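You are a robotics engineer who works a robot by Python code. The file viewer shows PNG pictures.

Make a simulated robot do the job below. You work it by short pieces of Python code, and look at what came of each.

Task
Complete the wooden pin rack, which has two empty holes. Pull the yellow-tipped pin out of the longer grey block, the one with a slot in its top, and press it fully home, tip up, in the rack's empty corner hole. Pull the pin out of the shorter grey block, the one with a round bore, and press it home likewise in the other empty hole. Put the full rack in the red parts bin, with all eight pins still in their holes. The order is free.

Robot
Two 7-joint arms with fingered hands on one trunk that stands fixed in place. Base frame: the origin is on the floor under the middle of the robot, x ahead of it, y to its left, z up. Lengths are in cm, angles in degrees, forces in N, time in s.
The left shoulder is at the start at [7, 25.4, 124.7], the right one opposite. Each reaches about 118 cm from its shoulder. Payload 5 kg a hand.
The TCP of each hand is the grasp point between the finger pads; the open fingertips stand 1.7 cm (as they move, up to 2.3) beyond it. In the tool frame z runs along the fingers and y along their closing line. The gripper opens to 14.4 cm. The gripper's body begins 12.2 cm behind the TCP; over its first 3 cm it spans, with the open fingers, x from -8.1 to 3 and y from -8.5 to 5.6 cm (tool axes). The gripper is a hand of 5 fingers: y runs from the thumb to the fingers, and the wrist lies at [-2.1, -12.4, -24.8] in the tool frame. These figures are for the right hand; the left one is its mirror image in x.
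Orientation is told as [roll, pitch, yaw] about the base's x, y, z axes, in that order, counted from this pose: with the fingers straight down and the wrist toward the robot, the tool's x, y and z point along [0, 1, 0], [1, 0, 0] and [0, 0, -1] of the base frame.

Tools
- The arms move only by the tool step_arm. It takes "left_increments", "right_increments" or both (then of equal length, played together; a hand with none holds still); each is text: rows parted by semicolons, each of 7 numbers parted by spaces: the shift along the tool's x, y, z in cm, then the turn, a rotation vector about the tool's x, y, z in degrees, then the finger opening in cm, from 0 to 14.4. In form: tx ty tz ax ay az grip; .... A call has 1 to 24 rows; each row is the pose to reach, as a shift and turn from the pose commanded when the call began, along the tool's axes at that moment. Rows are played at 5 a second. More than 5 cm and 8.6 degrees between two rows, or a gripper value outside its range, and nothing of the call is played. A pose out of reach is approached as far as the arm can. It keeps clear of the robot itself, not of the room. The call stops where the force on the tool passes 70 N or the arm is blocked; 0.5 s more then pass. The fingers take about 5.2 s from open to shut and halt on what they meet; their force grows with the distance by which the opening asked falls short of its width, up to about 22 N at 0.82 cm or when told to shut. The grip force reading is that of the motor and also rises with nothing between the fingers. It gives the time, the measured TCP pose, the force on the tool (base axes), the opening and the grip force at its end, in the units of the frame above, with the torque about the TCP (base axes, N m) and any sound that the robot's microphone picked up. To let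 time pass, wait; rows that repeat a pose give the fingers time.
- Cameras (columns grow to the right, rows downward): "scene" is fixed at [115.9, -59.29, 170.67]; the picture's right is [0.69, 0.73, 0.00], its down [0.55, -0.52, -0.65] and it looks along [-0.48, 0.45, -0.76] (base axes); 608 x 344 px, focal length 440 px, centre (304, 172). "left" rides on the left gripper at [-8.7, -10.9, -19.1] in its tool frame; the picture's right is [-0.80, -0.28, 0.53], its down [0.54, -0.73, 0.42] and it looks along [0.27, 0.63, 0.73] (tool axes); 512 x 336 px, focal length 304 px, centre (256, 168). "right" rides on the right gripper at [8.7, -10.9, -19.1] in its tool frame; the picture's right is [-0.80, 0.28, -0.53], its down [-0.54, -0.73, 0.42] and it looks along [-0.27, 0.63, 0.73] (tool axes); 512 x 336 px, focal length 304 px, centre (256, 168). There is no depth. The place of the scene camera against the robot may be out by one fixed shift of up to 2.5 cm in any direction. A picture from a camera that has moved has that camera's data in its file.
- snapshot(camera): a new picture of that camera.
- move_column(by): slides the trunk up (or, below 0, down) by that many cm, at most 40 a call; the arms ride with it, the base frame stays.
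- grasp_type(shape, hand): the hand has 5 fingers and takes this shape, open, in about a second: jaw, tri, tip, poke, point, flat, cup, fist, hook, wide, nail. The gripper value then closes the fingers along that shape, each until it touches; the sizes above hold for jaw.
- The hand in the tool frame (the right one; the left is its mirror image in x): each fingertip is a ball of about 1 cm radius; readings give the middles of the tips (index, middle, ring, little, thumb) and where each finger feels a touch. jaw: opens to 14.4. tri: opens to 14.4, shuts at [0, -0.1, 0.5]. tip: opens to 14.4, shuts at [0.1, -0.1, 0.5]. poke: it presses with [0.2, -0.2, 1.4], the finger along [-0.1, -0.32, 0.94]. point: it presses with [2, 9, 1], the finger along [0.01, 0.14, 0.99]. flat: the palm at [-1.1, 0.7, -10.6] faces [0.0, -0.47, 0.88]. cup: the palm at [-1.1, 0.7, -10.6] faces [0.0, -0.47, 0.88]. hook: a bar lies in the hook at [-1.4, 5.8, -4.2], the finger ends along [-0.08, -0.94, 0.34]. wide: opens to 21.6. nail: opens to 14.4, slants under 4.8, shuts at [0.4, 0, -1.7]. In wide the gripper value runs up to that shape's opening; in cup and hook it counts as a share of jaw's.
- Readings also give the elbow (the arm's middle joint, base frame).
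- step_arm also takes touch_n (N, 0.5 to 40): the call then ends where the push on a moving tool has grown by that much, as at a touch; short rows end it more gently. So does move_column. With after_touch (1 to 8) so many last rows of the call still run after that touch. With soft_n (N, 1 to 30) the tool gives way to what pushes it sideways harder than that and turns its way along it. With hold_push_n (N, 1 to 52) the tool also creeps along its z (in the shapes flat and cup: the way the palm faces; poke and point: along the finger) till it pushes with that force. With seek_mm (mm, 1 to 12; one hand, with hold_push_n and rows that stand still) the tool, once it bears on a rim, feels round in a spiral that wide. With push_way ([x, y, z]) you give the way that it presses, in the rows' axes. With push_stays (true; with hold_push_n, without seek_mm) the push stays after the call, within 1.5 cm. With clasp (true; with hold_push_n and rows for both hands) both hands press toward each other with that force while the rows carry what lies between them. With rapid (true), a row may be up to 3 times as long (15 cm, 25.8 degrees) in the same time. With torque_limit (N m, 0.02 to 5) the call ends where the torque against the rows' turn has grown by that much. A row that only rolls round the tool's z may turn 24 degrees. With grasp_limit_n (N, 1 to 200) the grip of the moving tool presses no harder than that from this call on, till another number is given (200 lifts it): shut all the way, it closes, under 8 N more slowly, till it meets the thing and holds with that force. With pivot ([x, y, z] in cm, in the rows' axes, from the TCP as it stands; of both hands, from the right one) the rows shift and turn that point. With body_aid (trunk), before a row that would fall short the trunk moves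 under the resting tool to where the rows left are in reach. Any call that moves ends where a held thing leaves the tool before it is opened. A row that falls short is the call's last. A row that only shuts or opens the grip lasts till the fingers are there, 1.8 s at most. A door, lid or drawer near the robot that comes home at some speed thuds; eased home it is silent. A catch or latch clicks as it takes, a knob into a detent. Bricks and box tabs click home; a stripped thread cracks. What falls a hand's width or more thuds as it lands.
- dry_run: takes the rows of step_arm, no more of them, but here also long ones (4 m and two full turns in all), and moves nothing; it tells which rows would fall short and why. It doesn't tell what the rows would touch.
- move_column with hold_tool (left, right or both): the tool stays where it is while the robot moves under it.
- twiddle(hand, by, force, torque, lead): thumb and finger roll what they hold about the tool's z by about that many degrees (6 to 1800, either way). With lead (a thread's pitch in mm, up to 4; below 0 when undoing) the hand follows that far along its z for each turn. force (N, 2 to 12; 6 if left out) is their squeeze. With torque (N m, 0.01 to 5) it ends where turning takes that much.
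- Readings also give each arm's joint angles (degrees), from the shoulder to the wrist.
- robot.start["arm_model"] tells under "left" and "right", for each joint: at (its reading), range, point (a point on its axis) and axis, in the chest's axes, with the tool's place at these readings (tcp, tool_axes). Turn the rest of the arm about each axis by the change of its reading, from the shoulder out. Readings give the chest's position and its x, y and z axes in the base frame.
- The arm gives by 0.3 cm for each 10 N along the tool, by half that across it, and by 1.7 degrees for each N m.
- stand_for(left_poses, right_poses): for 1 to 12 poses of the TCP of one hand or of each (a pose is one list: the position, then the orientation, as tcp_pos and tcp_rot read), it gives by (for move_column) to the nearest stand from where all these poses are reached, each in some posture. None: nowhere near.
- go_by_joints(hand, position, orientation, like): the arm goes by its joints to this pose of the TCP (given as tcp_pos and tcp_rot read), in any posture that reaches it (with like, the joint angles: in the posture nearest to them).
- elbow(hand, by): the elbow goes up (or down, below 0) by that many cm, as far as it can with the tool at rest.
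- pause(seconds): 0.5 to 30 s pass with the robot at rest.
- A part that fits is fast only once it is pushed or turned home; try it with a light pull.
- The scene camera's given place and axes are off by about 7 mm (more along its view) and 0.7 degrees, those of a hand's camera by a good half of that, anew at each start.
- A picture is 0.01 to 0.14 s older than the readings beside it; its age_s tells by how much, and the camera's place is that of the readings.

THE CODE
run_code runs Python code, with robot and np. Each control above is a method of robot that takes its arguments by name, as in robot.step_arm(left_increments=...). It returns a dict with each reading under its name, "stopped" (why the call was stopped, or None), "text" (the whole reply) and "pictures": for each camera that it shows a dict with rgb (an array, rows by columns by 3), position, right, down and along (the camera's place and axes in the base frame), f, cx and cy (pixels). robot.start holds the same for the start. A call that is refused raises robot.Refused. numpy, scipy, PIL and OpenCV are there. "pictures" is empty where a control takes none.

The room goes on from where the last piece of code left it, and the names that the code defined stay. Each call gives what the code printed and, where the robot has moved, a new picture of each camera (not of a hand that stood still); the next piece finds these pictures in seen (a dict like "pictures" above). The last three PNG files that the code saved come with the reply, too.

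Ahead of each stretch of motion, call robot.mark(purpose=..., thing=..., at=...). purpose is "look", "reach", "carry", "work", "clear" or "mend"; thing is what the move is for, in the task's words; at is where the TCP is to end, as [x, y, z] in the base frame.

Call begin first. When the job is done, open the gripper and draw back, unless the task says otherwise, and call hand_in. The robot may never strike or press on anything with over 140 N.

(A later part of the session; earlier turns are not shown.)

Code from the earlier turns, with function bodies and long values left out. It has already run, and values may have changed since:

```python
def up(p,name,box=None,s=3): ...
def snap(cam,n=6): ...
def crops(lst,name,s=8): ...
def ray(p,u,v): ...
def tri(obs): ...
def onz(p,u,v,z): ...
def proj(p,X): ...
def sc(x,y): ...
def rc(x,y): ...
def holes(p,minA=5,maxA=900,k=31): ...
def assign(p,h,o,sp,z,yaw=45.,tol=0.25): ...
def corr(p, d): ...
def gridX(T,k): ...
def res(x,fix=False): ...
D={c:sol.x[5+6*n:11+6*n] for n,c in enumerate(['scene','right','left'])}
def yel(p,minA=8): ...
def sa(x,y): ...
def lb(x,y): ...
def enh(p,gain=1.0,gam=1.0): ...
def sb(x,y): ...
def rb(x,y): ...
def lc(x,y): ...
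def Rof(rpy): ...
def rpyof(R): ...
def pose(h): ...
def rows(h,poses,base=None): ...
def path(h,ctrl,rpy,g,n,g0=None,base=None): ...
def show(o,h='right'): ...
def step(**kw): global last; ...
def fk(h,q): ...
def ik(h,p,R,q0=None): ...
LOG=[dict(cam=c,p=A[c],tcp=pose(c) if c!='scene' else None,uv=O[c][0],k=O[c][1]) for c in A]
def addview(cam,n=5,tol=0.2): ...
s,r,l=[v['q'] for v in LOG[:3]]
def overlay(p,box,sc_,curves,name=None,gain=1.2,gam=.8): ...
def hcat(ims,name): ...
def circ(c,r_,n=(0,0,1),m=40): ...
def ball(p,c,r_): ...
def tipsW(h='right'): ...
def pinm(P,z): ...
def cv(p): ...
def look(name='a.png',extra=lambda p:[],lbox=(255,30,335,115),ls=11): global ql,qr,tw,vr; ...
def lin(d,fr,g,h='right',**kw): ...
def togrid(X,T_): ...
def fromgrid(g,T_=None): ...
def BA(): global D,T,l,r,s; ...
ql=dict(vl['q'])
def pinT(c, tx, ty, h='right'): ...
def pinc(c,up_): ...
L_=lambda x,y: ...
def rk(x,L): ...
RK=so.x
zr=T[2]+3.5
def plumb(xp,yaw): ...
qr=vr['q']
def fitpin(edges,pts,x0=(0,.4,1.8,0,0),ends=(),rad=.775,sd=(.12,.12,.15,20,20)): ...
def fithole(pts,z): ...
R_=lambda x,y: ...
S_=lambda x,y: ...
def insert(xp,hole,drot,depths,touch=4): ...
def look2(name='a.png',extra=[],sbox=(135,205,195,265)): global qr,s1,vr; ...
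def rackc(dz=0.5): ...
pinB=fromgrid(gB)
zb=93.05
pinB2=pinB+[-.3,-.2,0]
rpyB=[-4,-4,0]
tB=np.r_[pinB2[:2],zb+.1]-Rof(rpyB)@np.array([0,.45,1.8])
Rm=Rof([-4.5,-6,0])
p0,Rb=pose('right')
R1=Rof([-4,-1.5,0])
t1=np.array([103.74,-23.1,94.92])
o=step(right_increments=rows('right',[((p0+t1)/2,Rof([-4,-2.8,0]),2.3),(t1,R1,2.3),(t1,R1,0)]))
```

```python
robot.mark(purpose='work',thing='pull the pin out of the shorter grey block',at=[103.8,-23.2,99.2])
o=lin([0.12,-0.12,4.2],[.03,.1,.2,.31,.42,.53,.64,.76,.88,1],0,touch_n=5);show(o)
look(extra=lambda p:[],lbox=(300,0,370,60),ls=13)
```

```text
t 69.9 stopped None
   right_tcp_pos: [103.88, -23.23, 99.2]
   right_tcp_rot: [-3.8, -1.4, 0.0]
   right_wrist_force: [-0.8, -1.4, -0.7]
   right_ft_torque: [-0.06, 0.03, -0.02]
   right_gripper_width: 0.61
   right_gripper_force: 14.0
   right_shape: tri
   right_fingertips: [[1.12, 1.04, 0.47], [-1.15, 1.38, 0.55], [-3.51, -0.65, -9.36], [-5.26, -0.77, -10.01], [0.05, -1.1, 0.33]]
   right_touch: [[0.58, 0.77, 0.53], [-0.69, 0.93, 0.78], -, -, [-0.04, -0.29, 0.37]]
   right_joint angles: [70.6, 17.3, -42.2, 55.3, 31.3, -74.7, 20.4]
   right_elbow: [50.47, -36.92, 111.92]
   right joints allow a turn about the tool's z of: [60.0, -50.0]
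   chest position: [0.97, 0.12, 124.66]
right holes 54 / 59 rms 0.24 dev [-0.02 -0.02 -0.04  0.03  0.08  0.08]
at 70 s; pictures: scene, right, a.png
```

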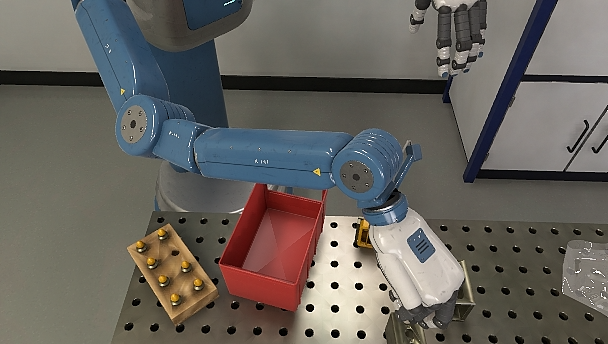

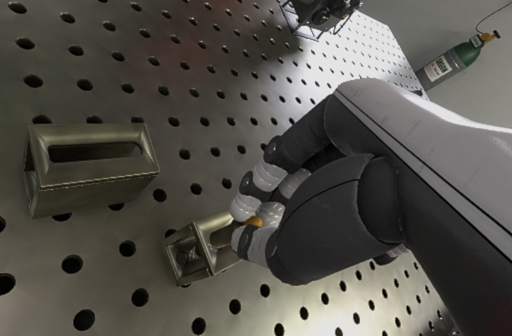

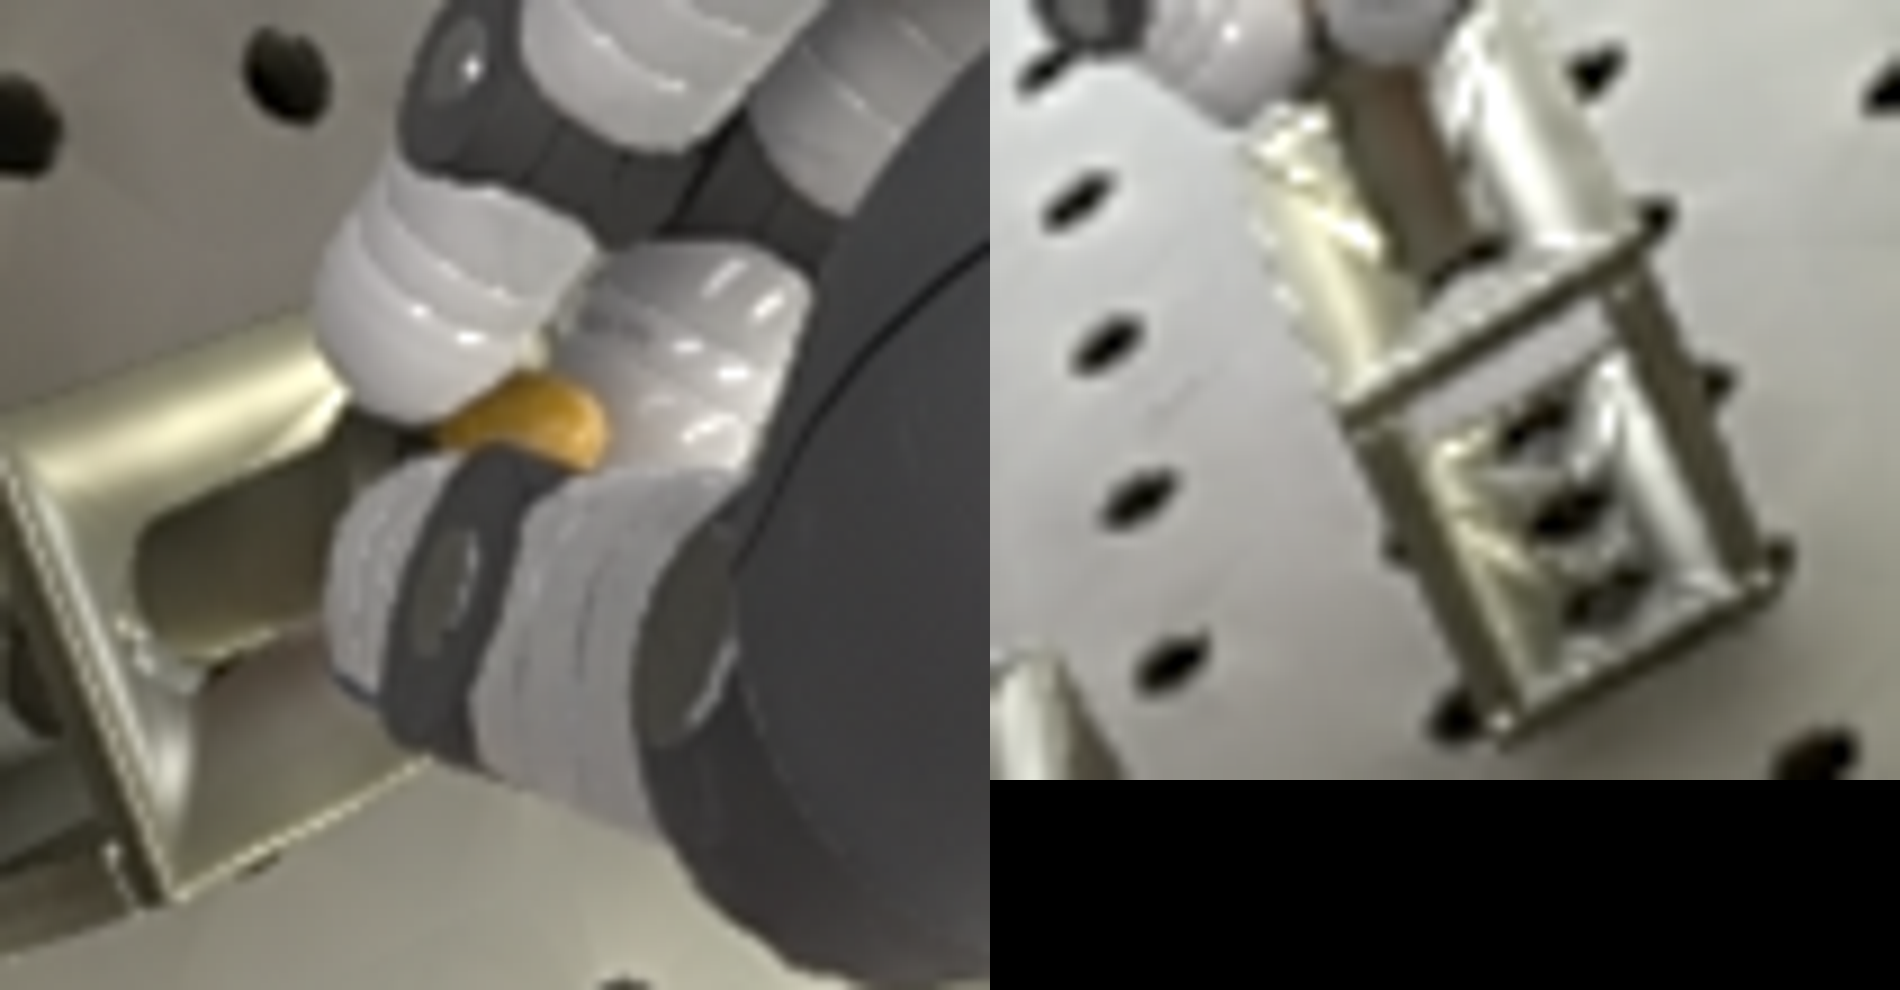

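```python
R_=lambda x,y:(qr,195+x/9,175+y/9);L_=lambda x,y:(ql,300+(x-990)/13,y/13)
xp=fitpin([R_(300,452),R_(200,500),R_(290,630),L_(1342,150),L_(1385,240),L_(1432,100),L_(1468,200)],[(*R_(572,420),2.4)],x0=(-.05,.42,1.85,5,-3),ends=[R_(135,570),R_(160,635)],rad=.75)
h2=np.r_[rk(RK,[-2.5,2.5])[0]+[.05,-.04],zr]
Rt,bt=plumb(xp,35);tgt=h2+[0,0,2.6]-Rt@bt;print(tgt,rpyof(Rt))
pr=path('right',[[102,-24,112],[tgt[0]+.5,tgt[1]+.3,117],tgt],rpyof(Rt),0,23)
print(np.array([p for p,_,_ in pr])[5:22])
d=robot.dry_run(right_increments=rows('right',pr))['text'];print(d)
if d.startswith('every') and abs(xp[3])<15 and abs(xp[4])<15:
    robot.mark(purpose='carry',thing="pin from the shorter block to the rack's other empty hole",at=[float(x) for x in tgt-[0,0,5.1]])
    o=step(right_increments=rows('right',pr));show(o)
    vr=addview('right');qr=vr['q'];s1=corr(snap('scene',8),D['scene'])
    prof=[(0.0,1.1,(0,255,0)),(1.25,.8,(0,0,255)),(2.4,.3,(255,0,0)),(-3,.78,(255,0,255))]
    pc=pinc(*pinT(xp[:3],*xp[3:]))+[(circ(h2,.83),(0,255,255))]
    hcat([overlay(qr,(185,195,285,285),10,pc,gain=1.3),overlay(s1,(145,210,200,265),16,pc)],'a.png')
    hcat([overlay(qr,(190,210,250,270),16,[],gain=1.4),overlay(s1,(160,235,185,260),36,[],gain=1.3)],'b.png')
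```

```text
pin in tool [ 0.26  0.41  2.03 10.73 -7.38] sd [0.05 0.07 0.12 1.18 1.35] 
res [ 0.42 -0.25  0.44 -0.08 -1.09 -0.73 -1.78  0.27 -0.47  0.45  0.41  0.15  2.56 -0.04  1.23  0.29 -0.22]
bottom [104.04 -22.75  94.2 ] axis [ 5.85 -6.86]
[ 61.01 -45.37  96.  ] [-10.73  -7.25  35.68]
[[ 96.48 -26.96 107.04]
 [ 93.77 -28.35 108.16]
 [ 91.   -29.78 109.02]
 [ 88.18 -31.24 109.64]
 [ 85.32 -32.71 110.05]
 [ 82.45 -34.2  110.26]
 [ 79.58 -35.69 110.25]
 [ 76.71 -37.18 110.02]
 [ 73.88 -38.65 109.52]
 [ 71.09 -40.1  108.73]
 [ 68.41 -41.49 107.58]
 [ 65.92 -42.79 105.98]
 [ 63.8  -43.9  103.93]
 [ 62.31 -44.68 101.6 ]
 [ 61.47 -45.12  99.35]
 [ 61.12 -45.3   97.54]
 [ 61.02 -45.36  96.39]]
every row is in reach
right fingertips at the last pose, as now bent (base frame): [[61.3, -43.7, 95.5], [62.9, -45.5, 96.0], [60.5, -47.7, 105.7], [61.1, -49.2, 106.7], [60.1, -45.8, 95.6]]
t 75.9 stopped None
   right_tcp_pos: [61.0, -45.25, 96.21]
   right_tcp_rot: [-10.6, -7.0, 35.4]
   right_wrist_force: [-0.1, 0.2, -1.0]
   right_ft_torque: [-0.01, -0.01, 0.0]
   right_gripper_width: 0.62
   right_gripper_force: 14.1
   right_shape: tri
   right_fingertips: [[1.12, 1.04, 0.47], [-1.15, 1.38, 0.55], [-3.51, -0.65, -9.36], [-5.26, -0.77, -10.01], [0.05, -1.1, 0.33]]
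   right_touch: [[0.6, 0.71, 0.48], [-0.75, 0.91, 0.8], -, -, [0.02, -0.23, 0.43]]
   right_joint angles: [10.4, 97.3, -22.2, 125.0, 75.9, -31.9, 3.0]
   right_elbow: [9.41, -71.99, 129.75]
   right joints allow a turn about the tool's z of: [100.0, -190.0]
   chest position: [0.71, -0.19, 124.63]
right holes 10 / 10 rms 0.17 dev [-0.01  0.09  0.03  0.15  0.11  0.06]
at 76 s; pictures: scene, right, a.png, b.png
```

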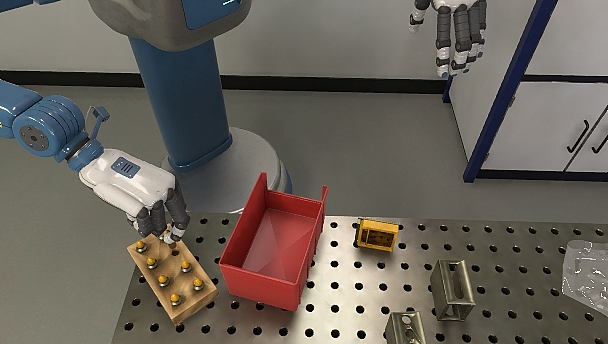

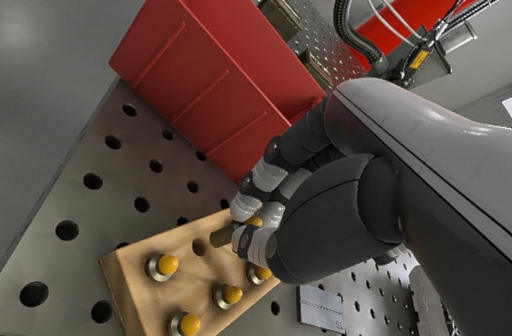

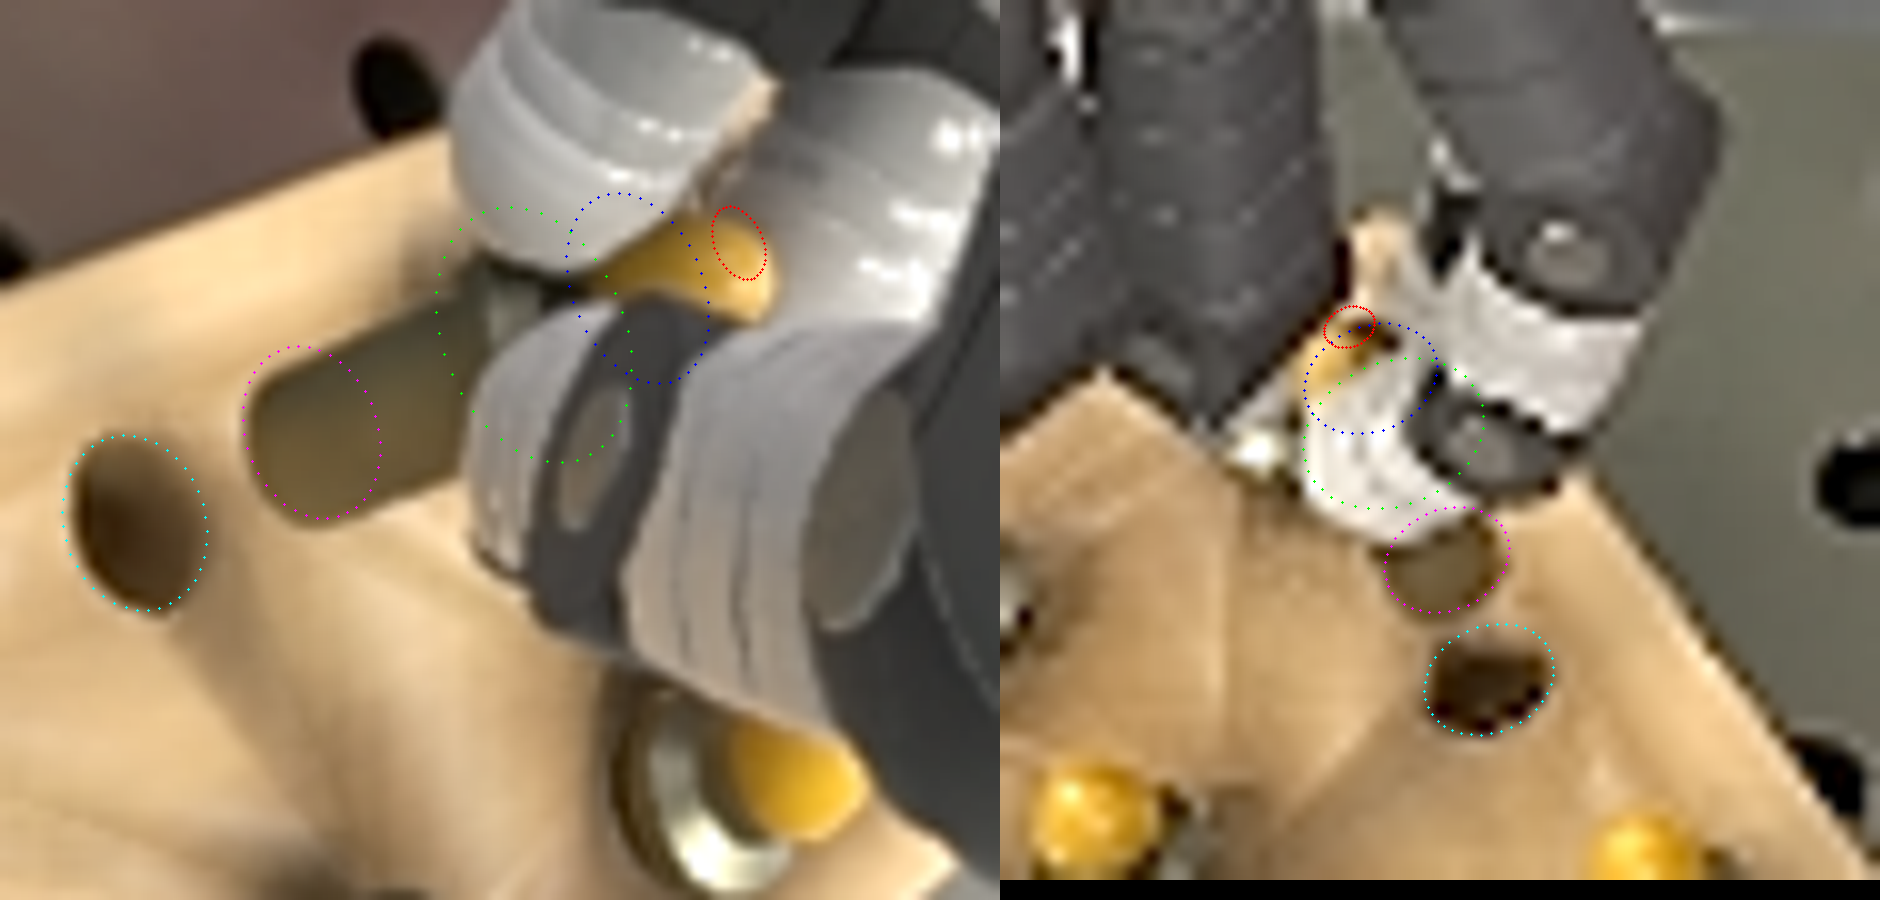

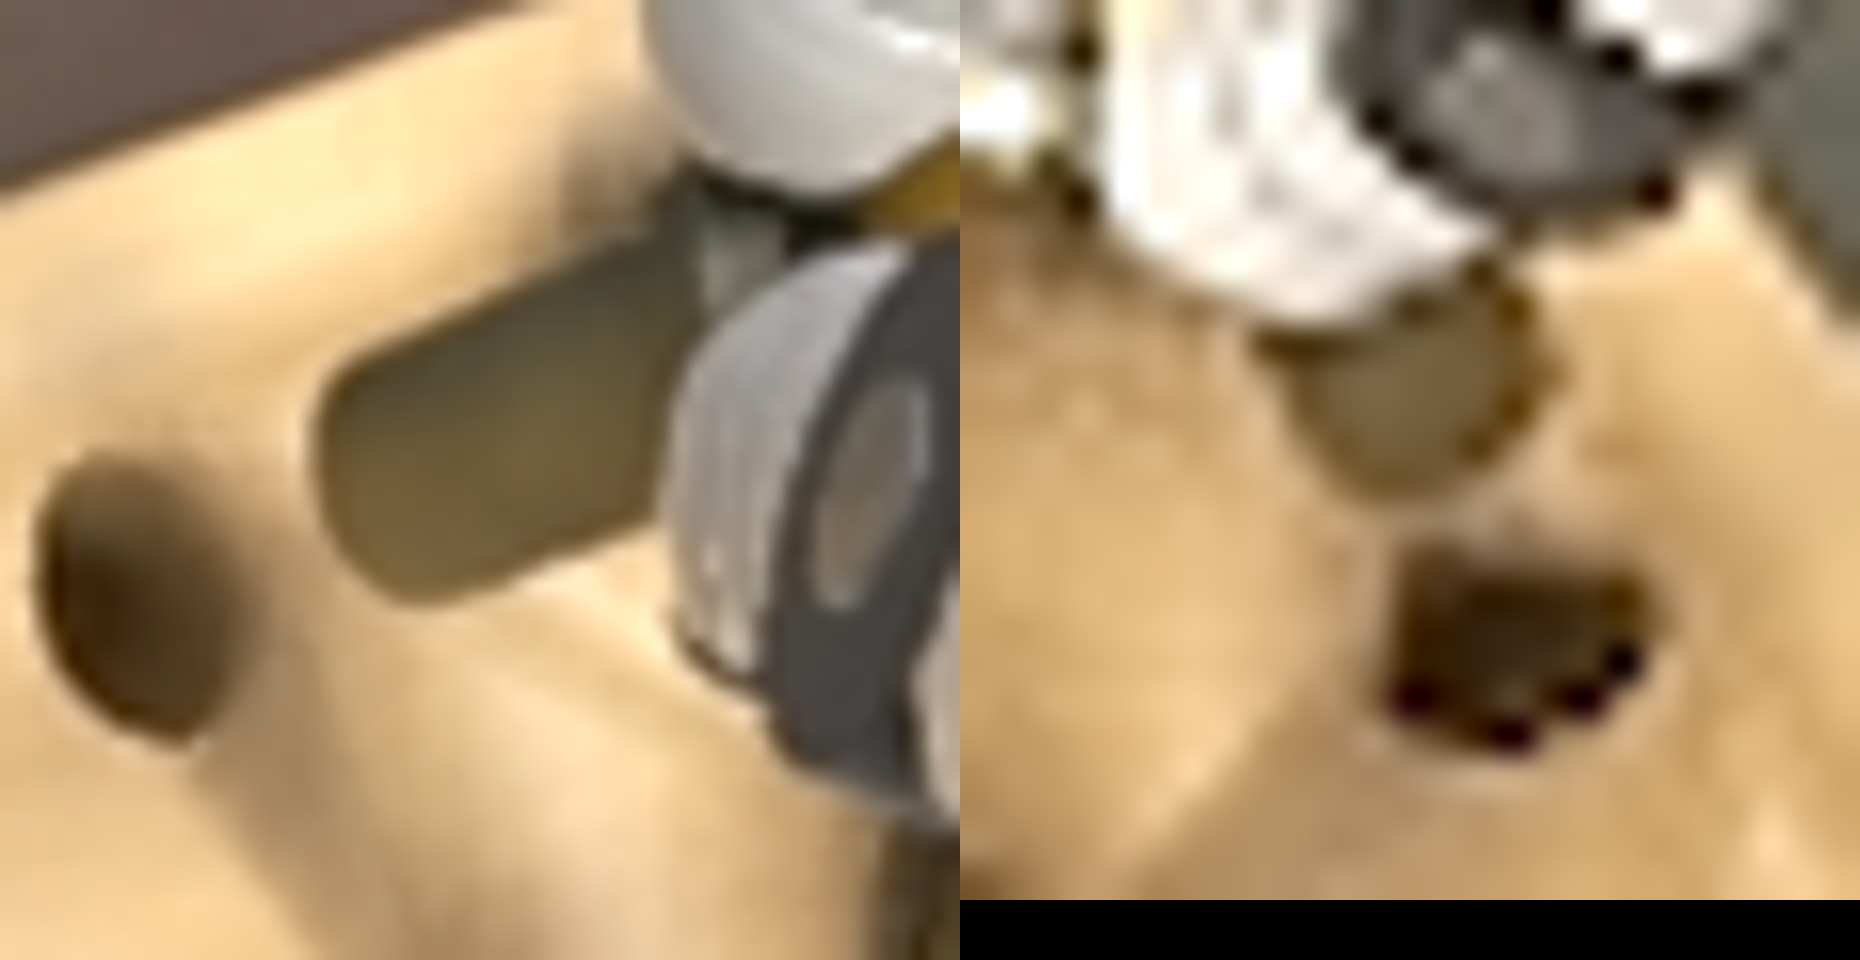

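```python
R_=lambda x,y:(qr,190+x/16,210+y/16);S_=lambda x,y:(s1,160+(x-960)/36,235+y/36)
VH2=(dict(qr),dict(s1),pose('right'))
xp=fitpin([R_(600,247),R_(480,300),R_(380,345),R_(640,527),R_(500,582),S_(1265,370),S_(1300,450),S_(1525,275),S_(1555,350)],[(qr,185+745/10,195+255/10,2.4)],x0=(0.05,.42,1.95,9,-7),ends=[R_(312,450),R_(335,545),R_(390,600),S_(1390,505),S_(1490,475)],rad=.76)
hh=fithole([R_(33,560),R_(60,675),R_(175,750),R_(245,680),R_(110,452),R_(55,480)],zr);print(h2)
c,u=pinT(xp[:3],*xp[3:]);b0=c-3*u;gap=b0[2]-zr;print(gap)
drot=np.degrees(np.cross(u,[0,0,1.]))*.8;print(drot)
hc=(hh[:2]+h2[:2])/2
if np.linalg.norm(b0[:2]-hc)<.6 and np.abs(drot).max()<5:
    o=insert(xp,hc,drot,[.25,.65,1.1,1.55,2.0]+[gap+x for x in (-.4,-.15,.05,.3,.6,.95,1.3,1.65,2.0,2.25,2.45,2.6,2.75,2.9,3.05)]);show(o)
    prof=[(0.0,1.1,(0,255,0)),(1.25,.8,(0,0,255)),(2.4,.3,(255,0,0))]
    look2(extra=rackc(),sbox=(135,215,195,275))
```

```text
pin in tool [ 0.1   0.41  2.22 12.23 -8.37] sd [0.04 0.05 0.06 1.15 1.28] 
res [-1.08 -0.9  -0.92 -1.09 -1.25 -0.72 -0.67  0.05 -0.05 -0.04 -0.61  0.02  0.13  0.51  0.53  0.1   0.08  0.43 -0.07  1.82  0.16 -0.07]
bottom [ 61.63 -45.08  91.08] axis [ 1.9  -0.63]
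hole [ 61.71 -45.1    0.86] [-0.03 -0.02  0.06 -0.04  0.    0.03]
[ 61.62 -45.08  88.42]
2.6562897261010647
[-0.5  -1.52  0.  ]
t 80.3 stopped stopped in row 20 (right hand): the force on the tool changed by as much as was asked; the commanded pose now lies on the row's line, as far along as the tool got
   right_tcp_pos: [60.96, -45.21, 90.8]
   right_tcp_rot: [-11.9, -8.4, 35.9]
   right_wrist_force: [0.5, -0.4, -0.5]
   right_ft_torque: [0.0, -0.02, -0.01]
   right_gripper_width: 0.64
   right_gripper_force: 14.0
   right_shape: tri
   right_fingertips: [[1.12, 1.04, 0.47], [-1.15, 1.38, 0.55], [-3.51, -0.65, -9.36], [-5.26, -0.77, -10.01], [0.09, -1.1, 0.31]]
   right_touch: [[0.63, 0.8, 0.52], [-0.69, 0.96, 0.67], -, -, [-0.06, -0.27, 0.44]]
   right_joint angles: [8.4, 94.4, -26.6, 124.5, 64.8, -27.4, 7.9]
   right_elbow: [9.89, -72.27, 127.19]
   right joints allow a turn about the tool's z of: [0.0, 0.0]
   chest position: [0.72, -0.19, 124.62]
   stopped in row 20 (right hand): the force on the tool changed by as much as was asked; the commanded pose now lies on the row's line, as far along as the tool got
right holes 7 / 7 rms 0.25 dev [-0.   -0.06  0.1  -0.13  0.02 -0.05]
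at 80 s; pictures: scene, right, a.png
```

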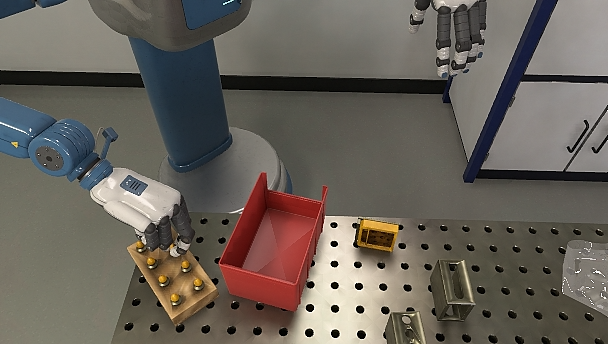

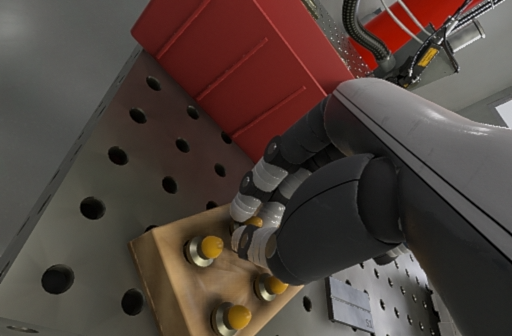

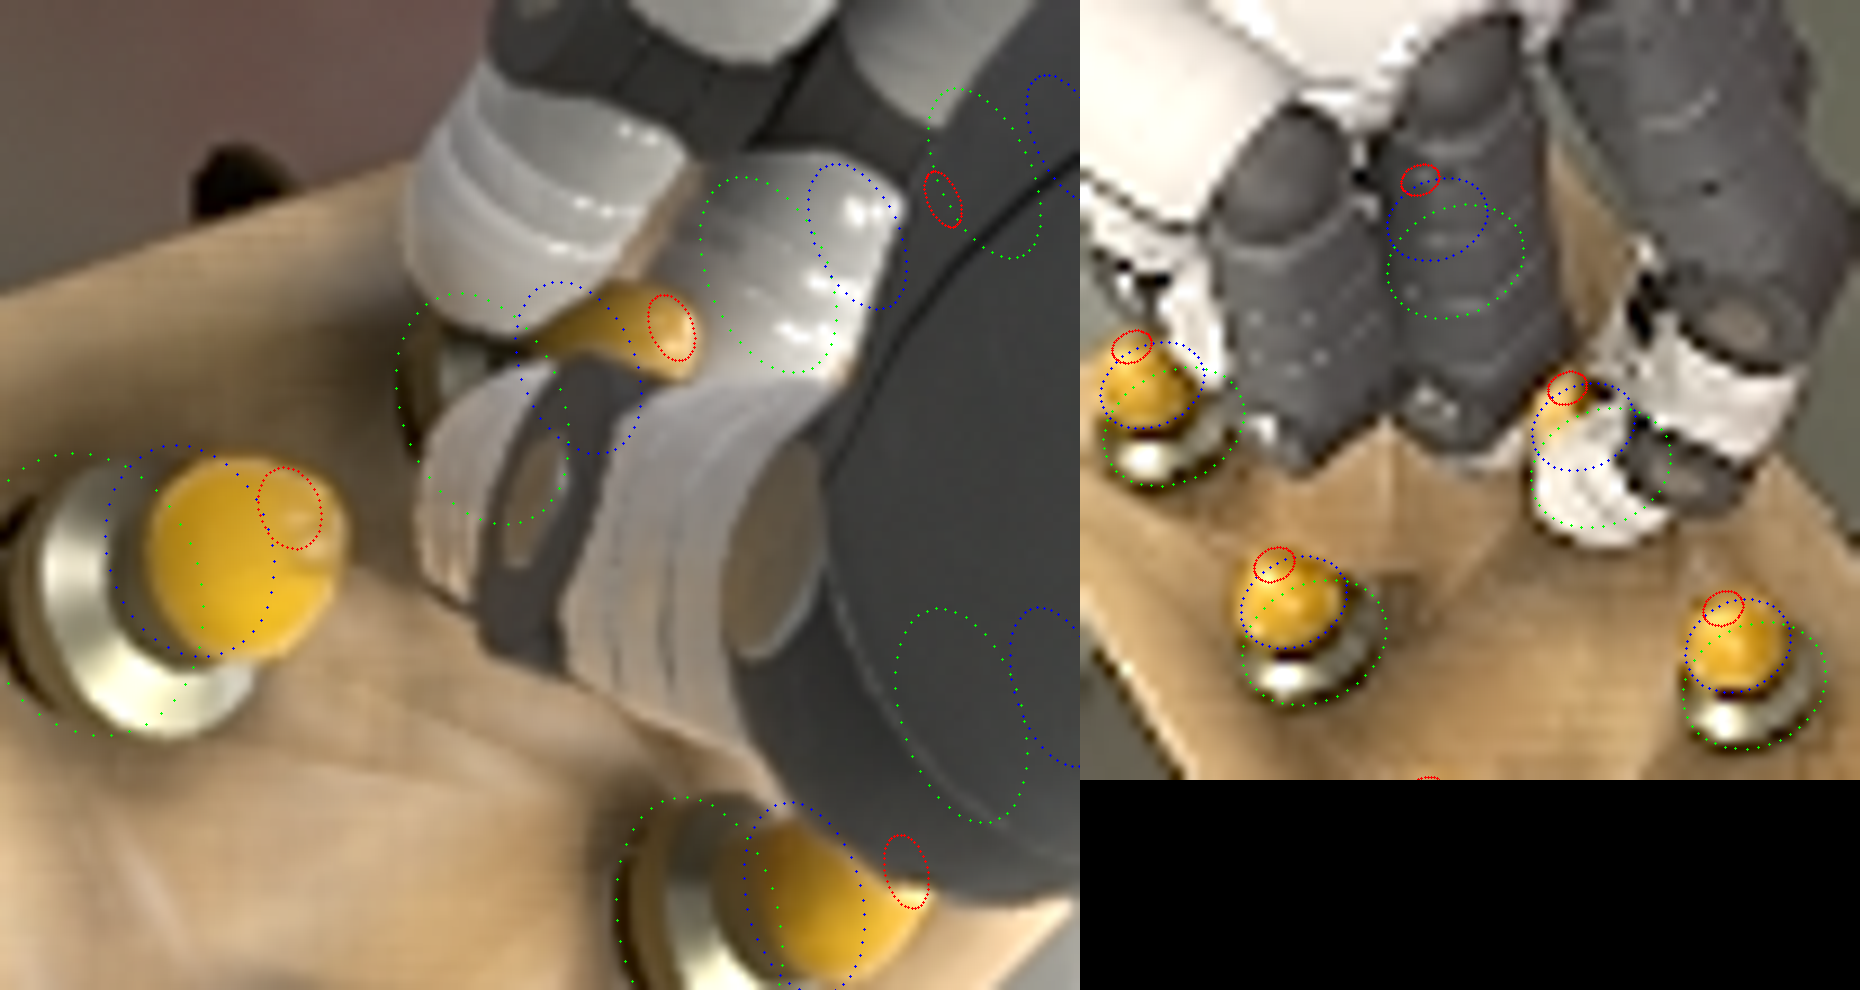

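```python
robot.mark(purpose='work',thing='press the second pin home in its hole',at=[61.0,-45.2,90.5])
p0,Rb=pose('right');way=[float(x) for x in Rb.T@np.array([0,0,-1.])]
o=lin([-.1,-.18,0],[.3,.6,.8,1,1,1],0,hold_push_n=28,push_way=way,grasp_limit_n=200);show(o)
look2('b.png',extra=rackc(),sbox=(135,215,195,275))
robot.mark(purpose='clear',thing='second pin in the rack',at=[61.0,-45.2,94.3])
p0,Rb=pose('right');d=np.array([.1,.18,1.3])
o=step(right_increments=rows('right',[(p0+d*.4,Rb,0),(p0+d*.85,Rb,0),(p0+d,Rb,0),(p0+d,Rb,2.4)]));print(o['right_tcp_pos'],o['right_wrist_force'],o['right_gripper_width'],o['stopped'],o.get('right_touch'))
if o['stopped'] is None:
    o=lin([0,0,3.6],[.12,.4,.75,1],2.4);show(o)
look2(extra=rackc(),sbox=(135,215,195,275))
```

```text
t 81.8 stopped None
   right_tcp_pos: [61.02, -45.22, 90.69]
   right_tcp_rot: [-12.5, -9.2, 35.9]
   right_wrist_force: [-1.8, 0.6, 27.1]
   right_mean force: [-1.59, -0.74, 27.33]
   right_ft_torque: [0.11, -0.15, 0.02]
   right_gripper_width: 0.59
   right_gripper_force: 22.0
   right_shape: tri
   right_fingertips: [[1.3, 1.05, 0.6], [-1.26, 1.32, 0.45], [-3.51, -0.65, -9.36], [-5.26, -0.77, -10.01], [-0.01, -0.96, 0.32]]
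   right_touch: [[0.82, 0.86, 0.81], [-0.69, 0.94, 0.95], -, -, [-0.01, -0.32, 0.49]]
   right_joint angles: [8.1, 94.2, -27.0, 124.3, 62.4, -26.4, 9.4]
   right_elbow: [10.1, -71.96, 126.78]
   right joints allow a turn about the tool's z of: [0.0, 0.0]
   chest position: [0.33, -0.03, 124.66]
right holes 7 / 8 rms 0.23 dev [ 0.13 -0.02  0.12 -0.2  -0.21 -0.01]
[61.14, -45.25, 90.77] [0.5, 1.0, 5.4] 2.69 None [None, None, None, None, [0.53, -2.78, 1.69]]
t 85.1 stopped None
   right_tcp_pos: [61.02, -45.29, 94.21]
   right_tcp_rot: [-12.2, -8.1, 35.6]
   right_wrist_force: [0.6, -0.2, 0.0]
   right_ft_torque: [-0.02, 0.02, 0.02]
   right_gripper_width: 2.4
   right_gripper_force: 0.0
   right_shape: tri
   right_fingertips: [[1.18, 2.16, 0.62], [-1.22, 2.19, 0.64], [-3.45, -0.98, -7.94], [-5.13, -1.2, -8.73], [-0.03, -2.37, 0.39]]
   right_joint angles: [10.0, 96.9, -25.0, 125.6, 69.1, -29.0, 7.0]
   right_elbow: [9.27, -71.98, 129.36]
   right joints allow a turn about the tool's z of: [100.0, 0.0]
   chest position: [0.65, -0.12, 124.69]
right holes 10 / 10 rms 0.25 dev [ 0.06 -0.02 -0.02  0.09  0.07  0.1 ]
at 85 s; pictures: scene, right, b.png, a.png
```

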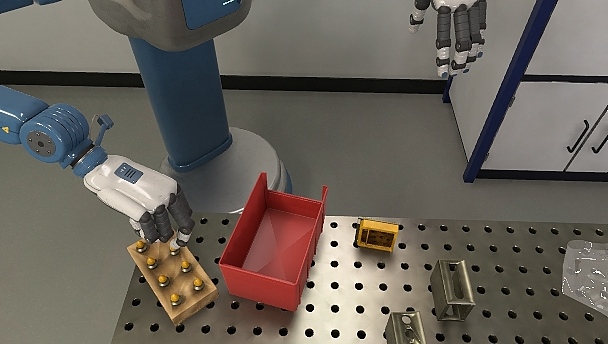

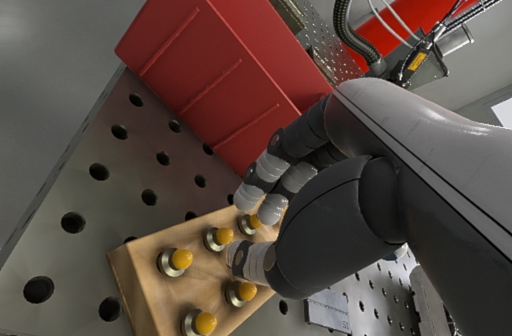

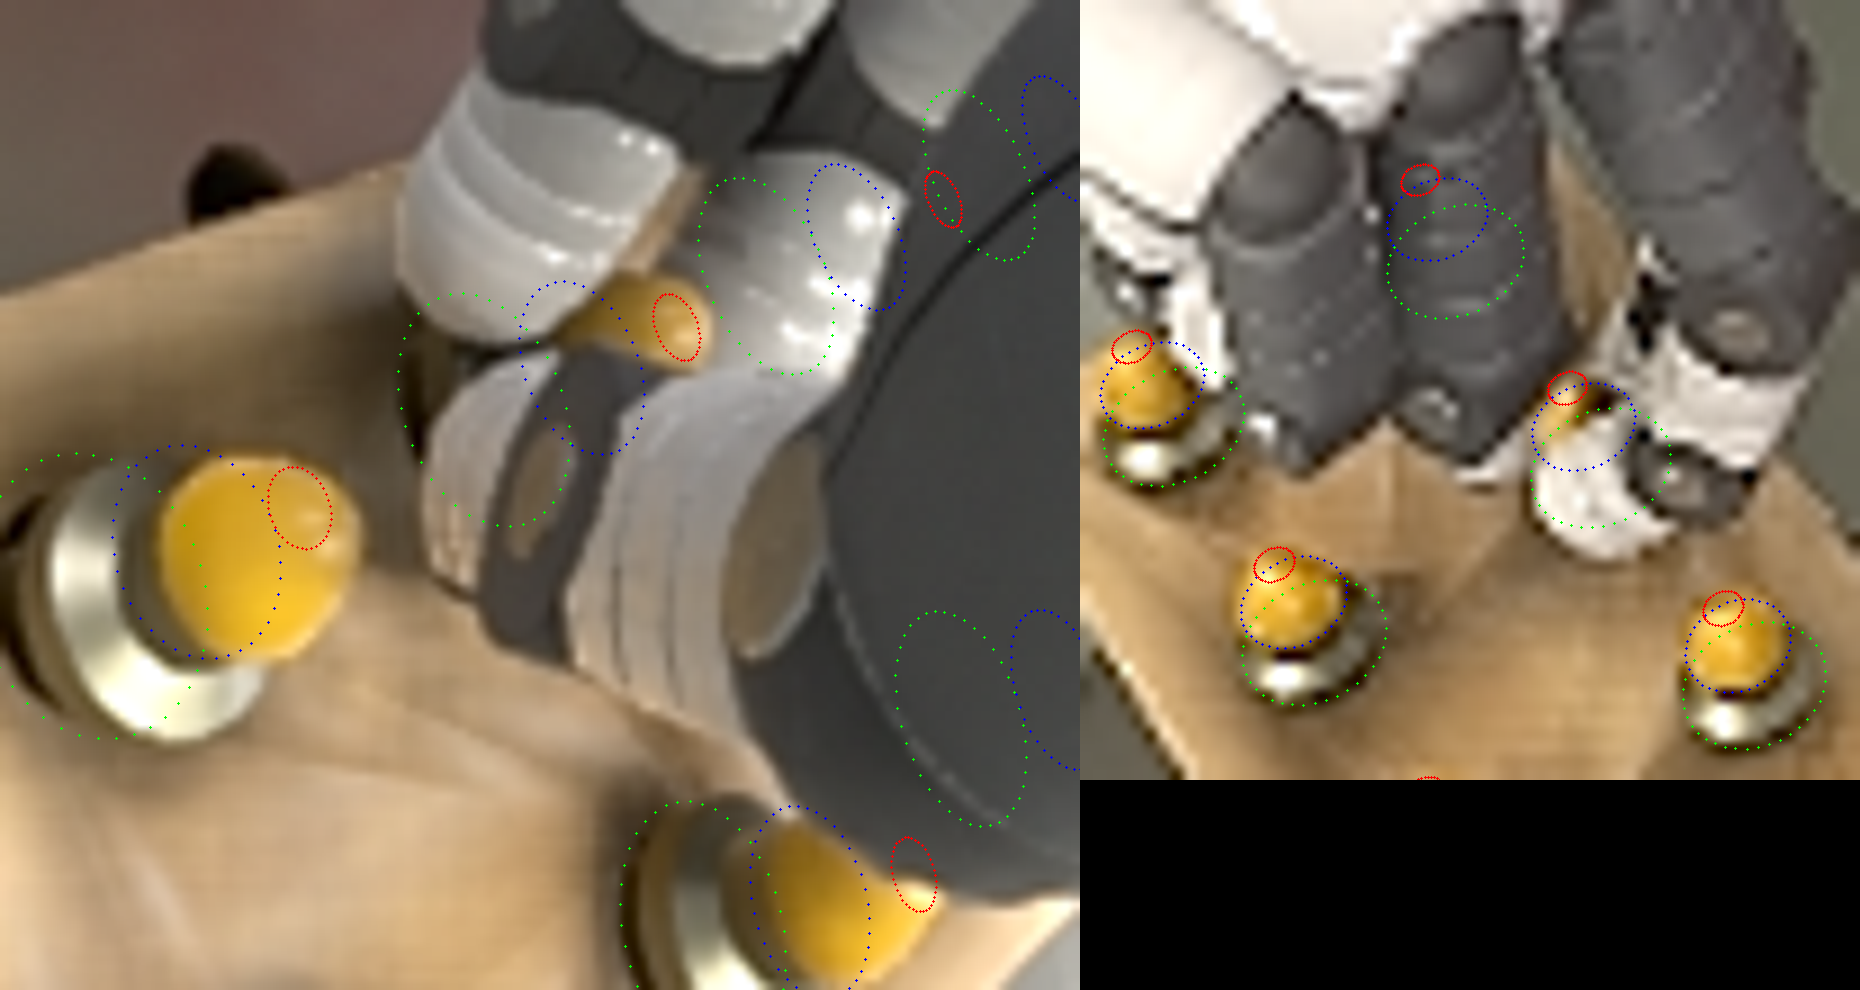

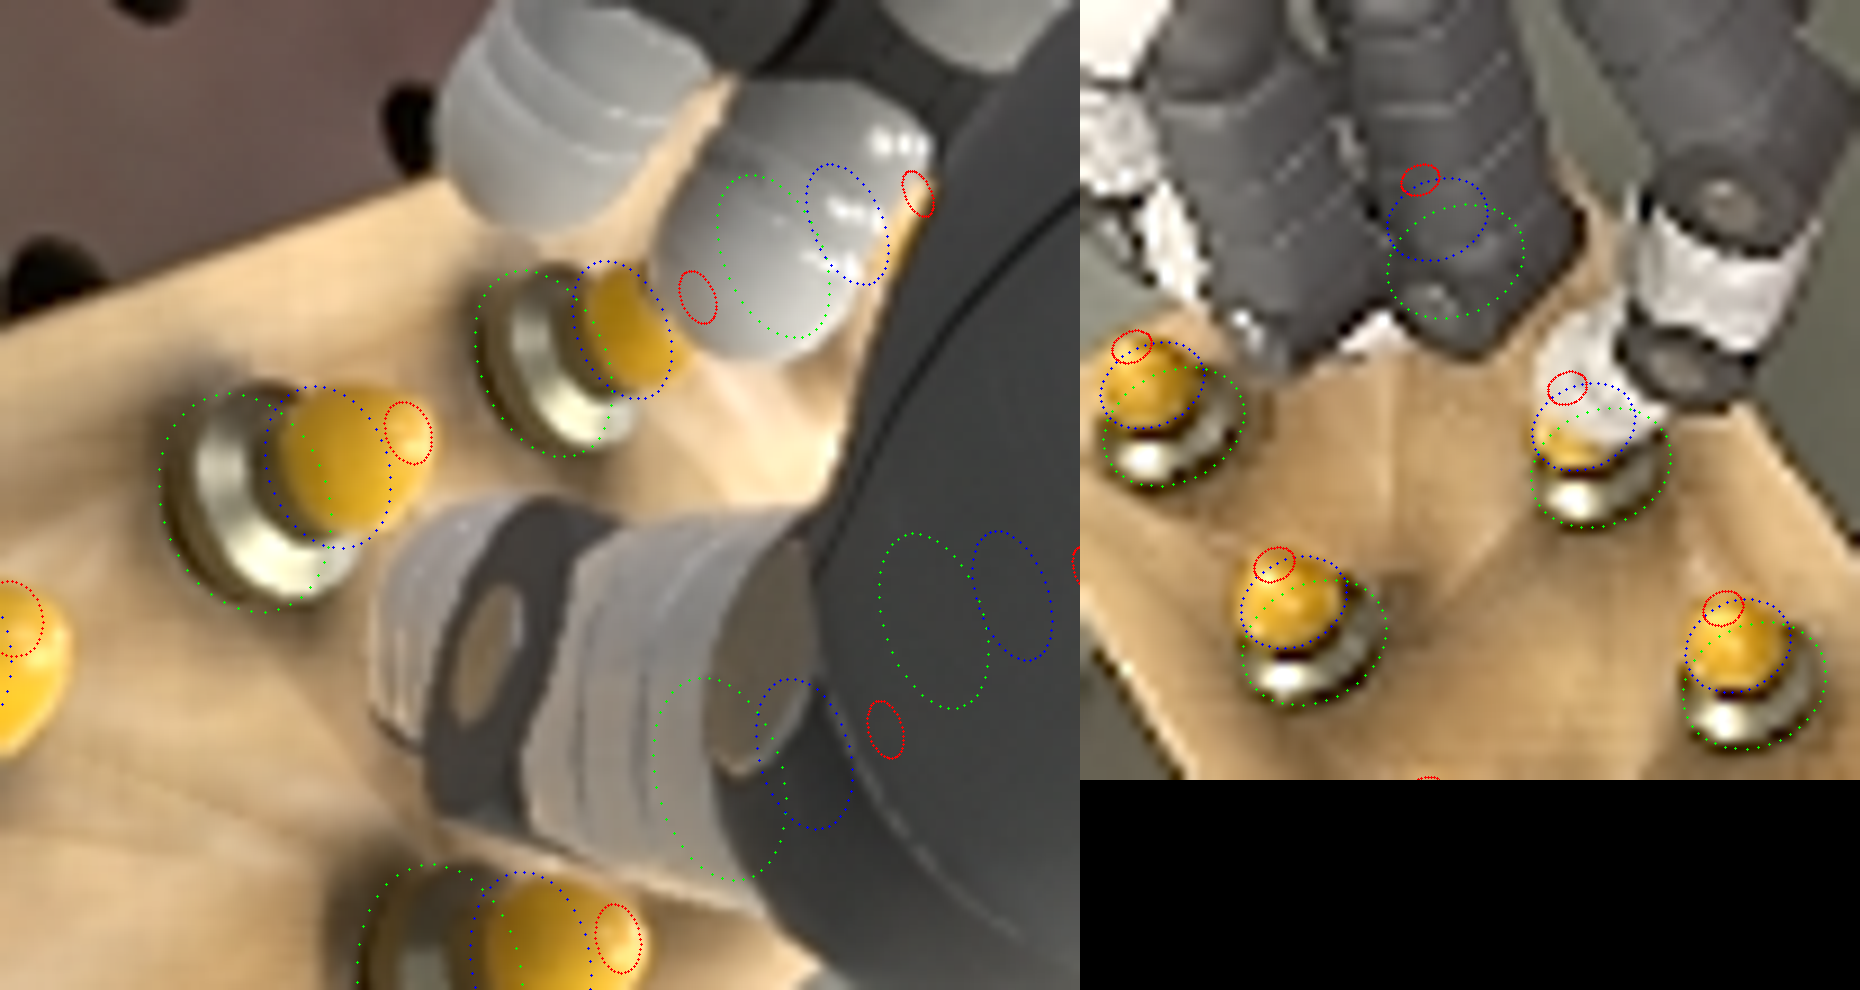

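```python
v3,v4=LOG[3],LOG[4];p3,R3=v3['tcp']
for n,a,b in [('thumb IP',(528,760),(425,435)),('thumb MCP',(760,740),(355,285)),('index DIP',(657,30),(172,455))]:
    x,e=tri([(v3['q'],160+a[0]/7,160+a[1]/7),(v4['q'],235+b[0]/8,b[1]/8)]);print(n,R3.T@(x-p3),e)
hcat([overlay(v3['q'],(210,70,420,320),4,[],gain=1.5),overlay(v4['q'],(210,0,320,80),9,[],gain=1.5)],'a.png')
hcat([overlay(LOG[1]['q'],(180,70,420,336),4,[],gain=1.5),overlay(s,(0,60,150,200),6,[],gain=1.3)],'b.png')
hcat([overlay(LOG[2]['q'],(100,70,330,336),4,[],gain=1.5),overlay(s,(335,0,475,135),7,[],gain=1.3)],'c.png')
```

```text
thumb IP [ 1.48 -4.68 -2.7 ] [0.01, 0.01]
thumb MCP [ 1.56 -5.51 -7.  ] [0.14, 0.14]
index DIP [ 2.39  4.32 -1.41] [0.0, 0.0]
at 85 s; pictures: a.png, b.png, c.png
```

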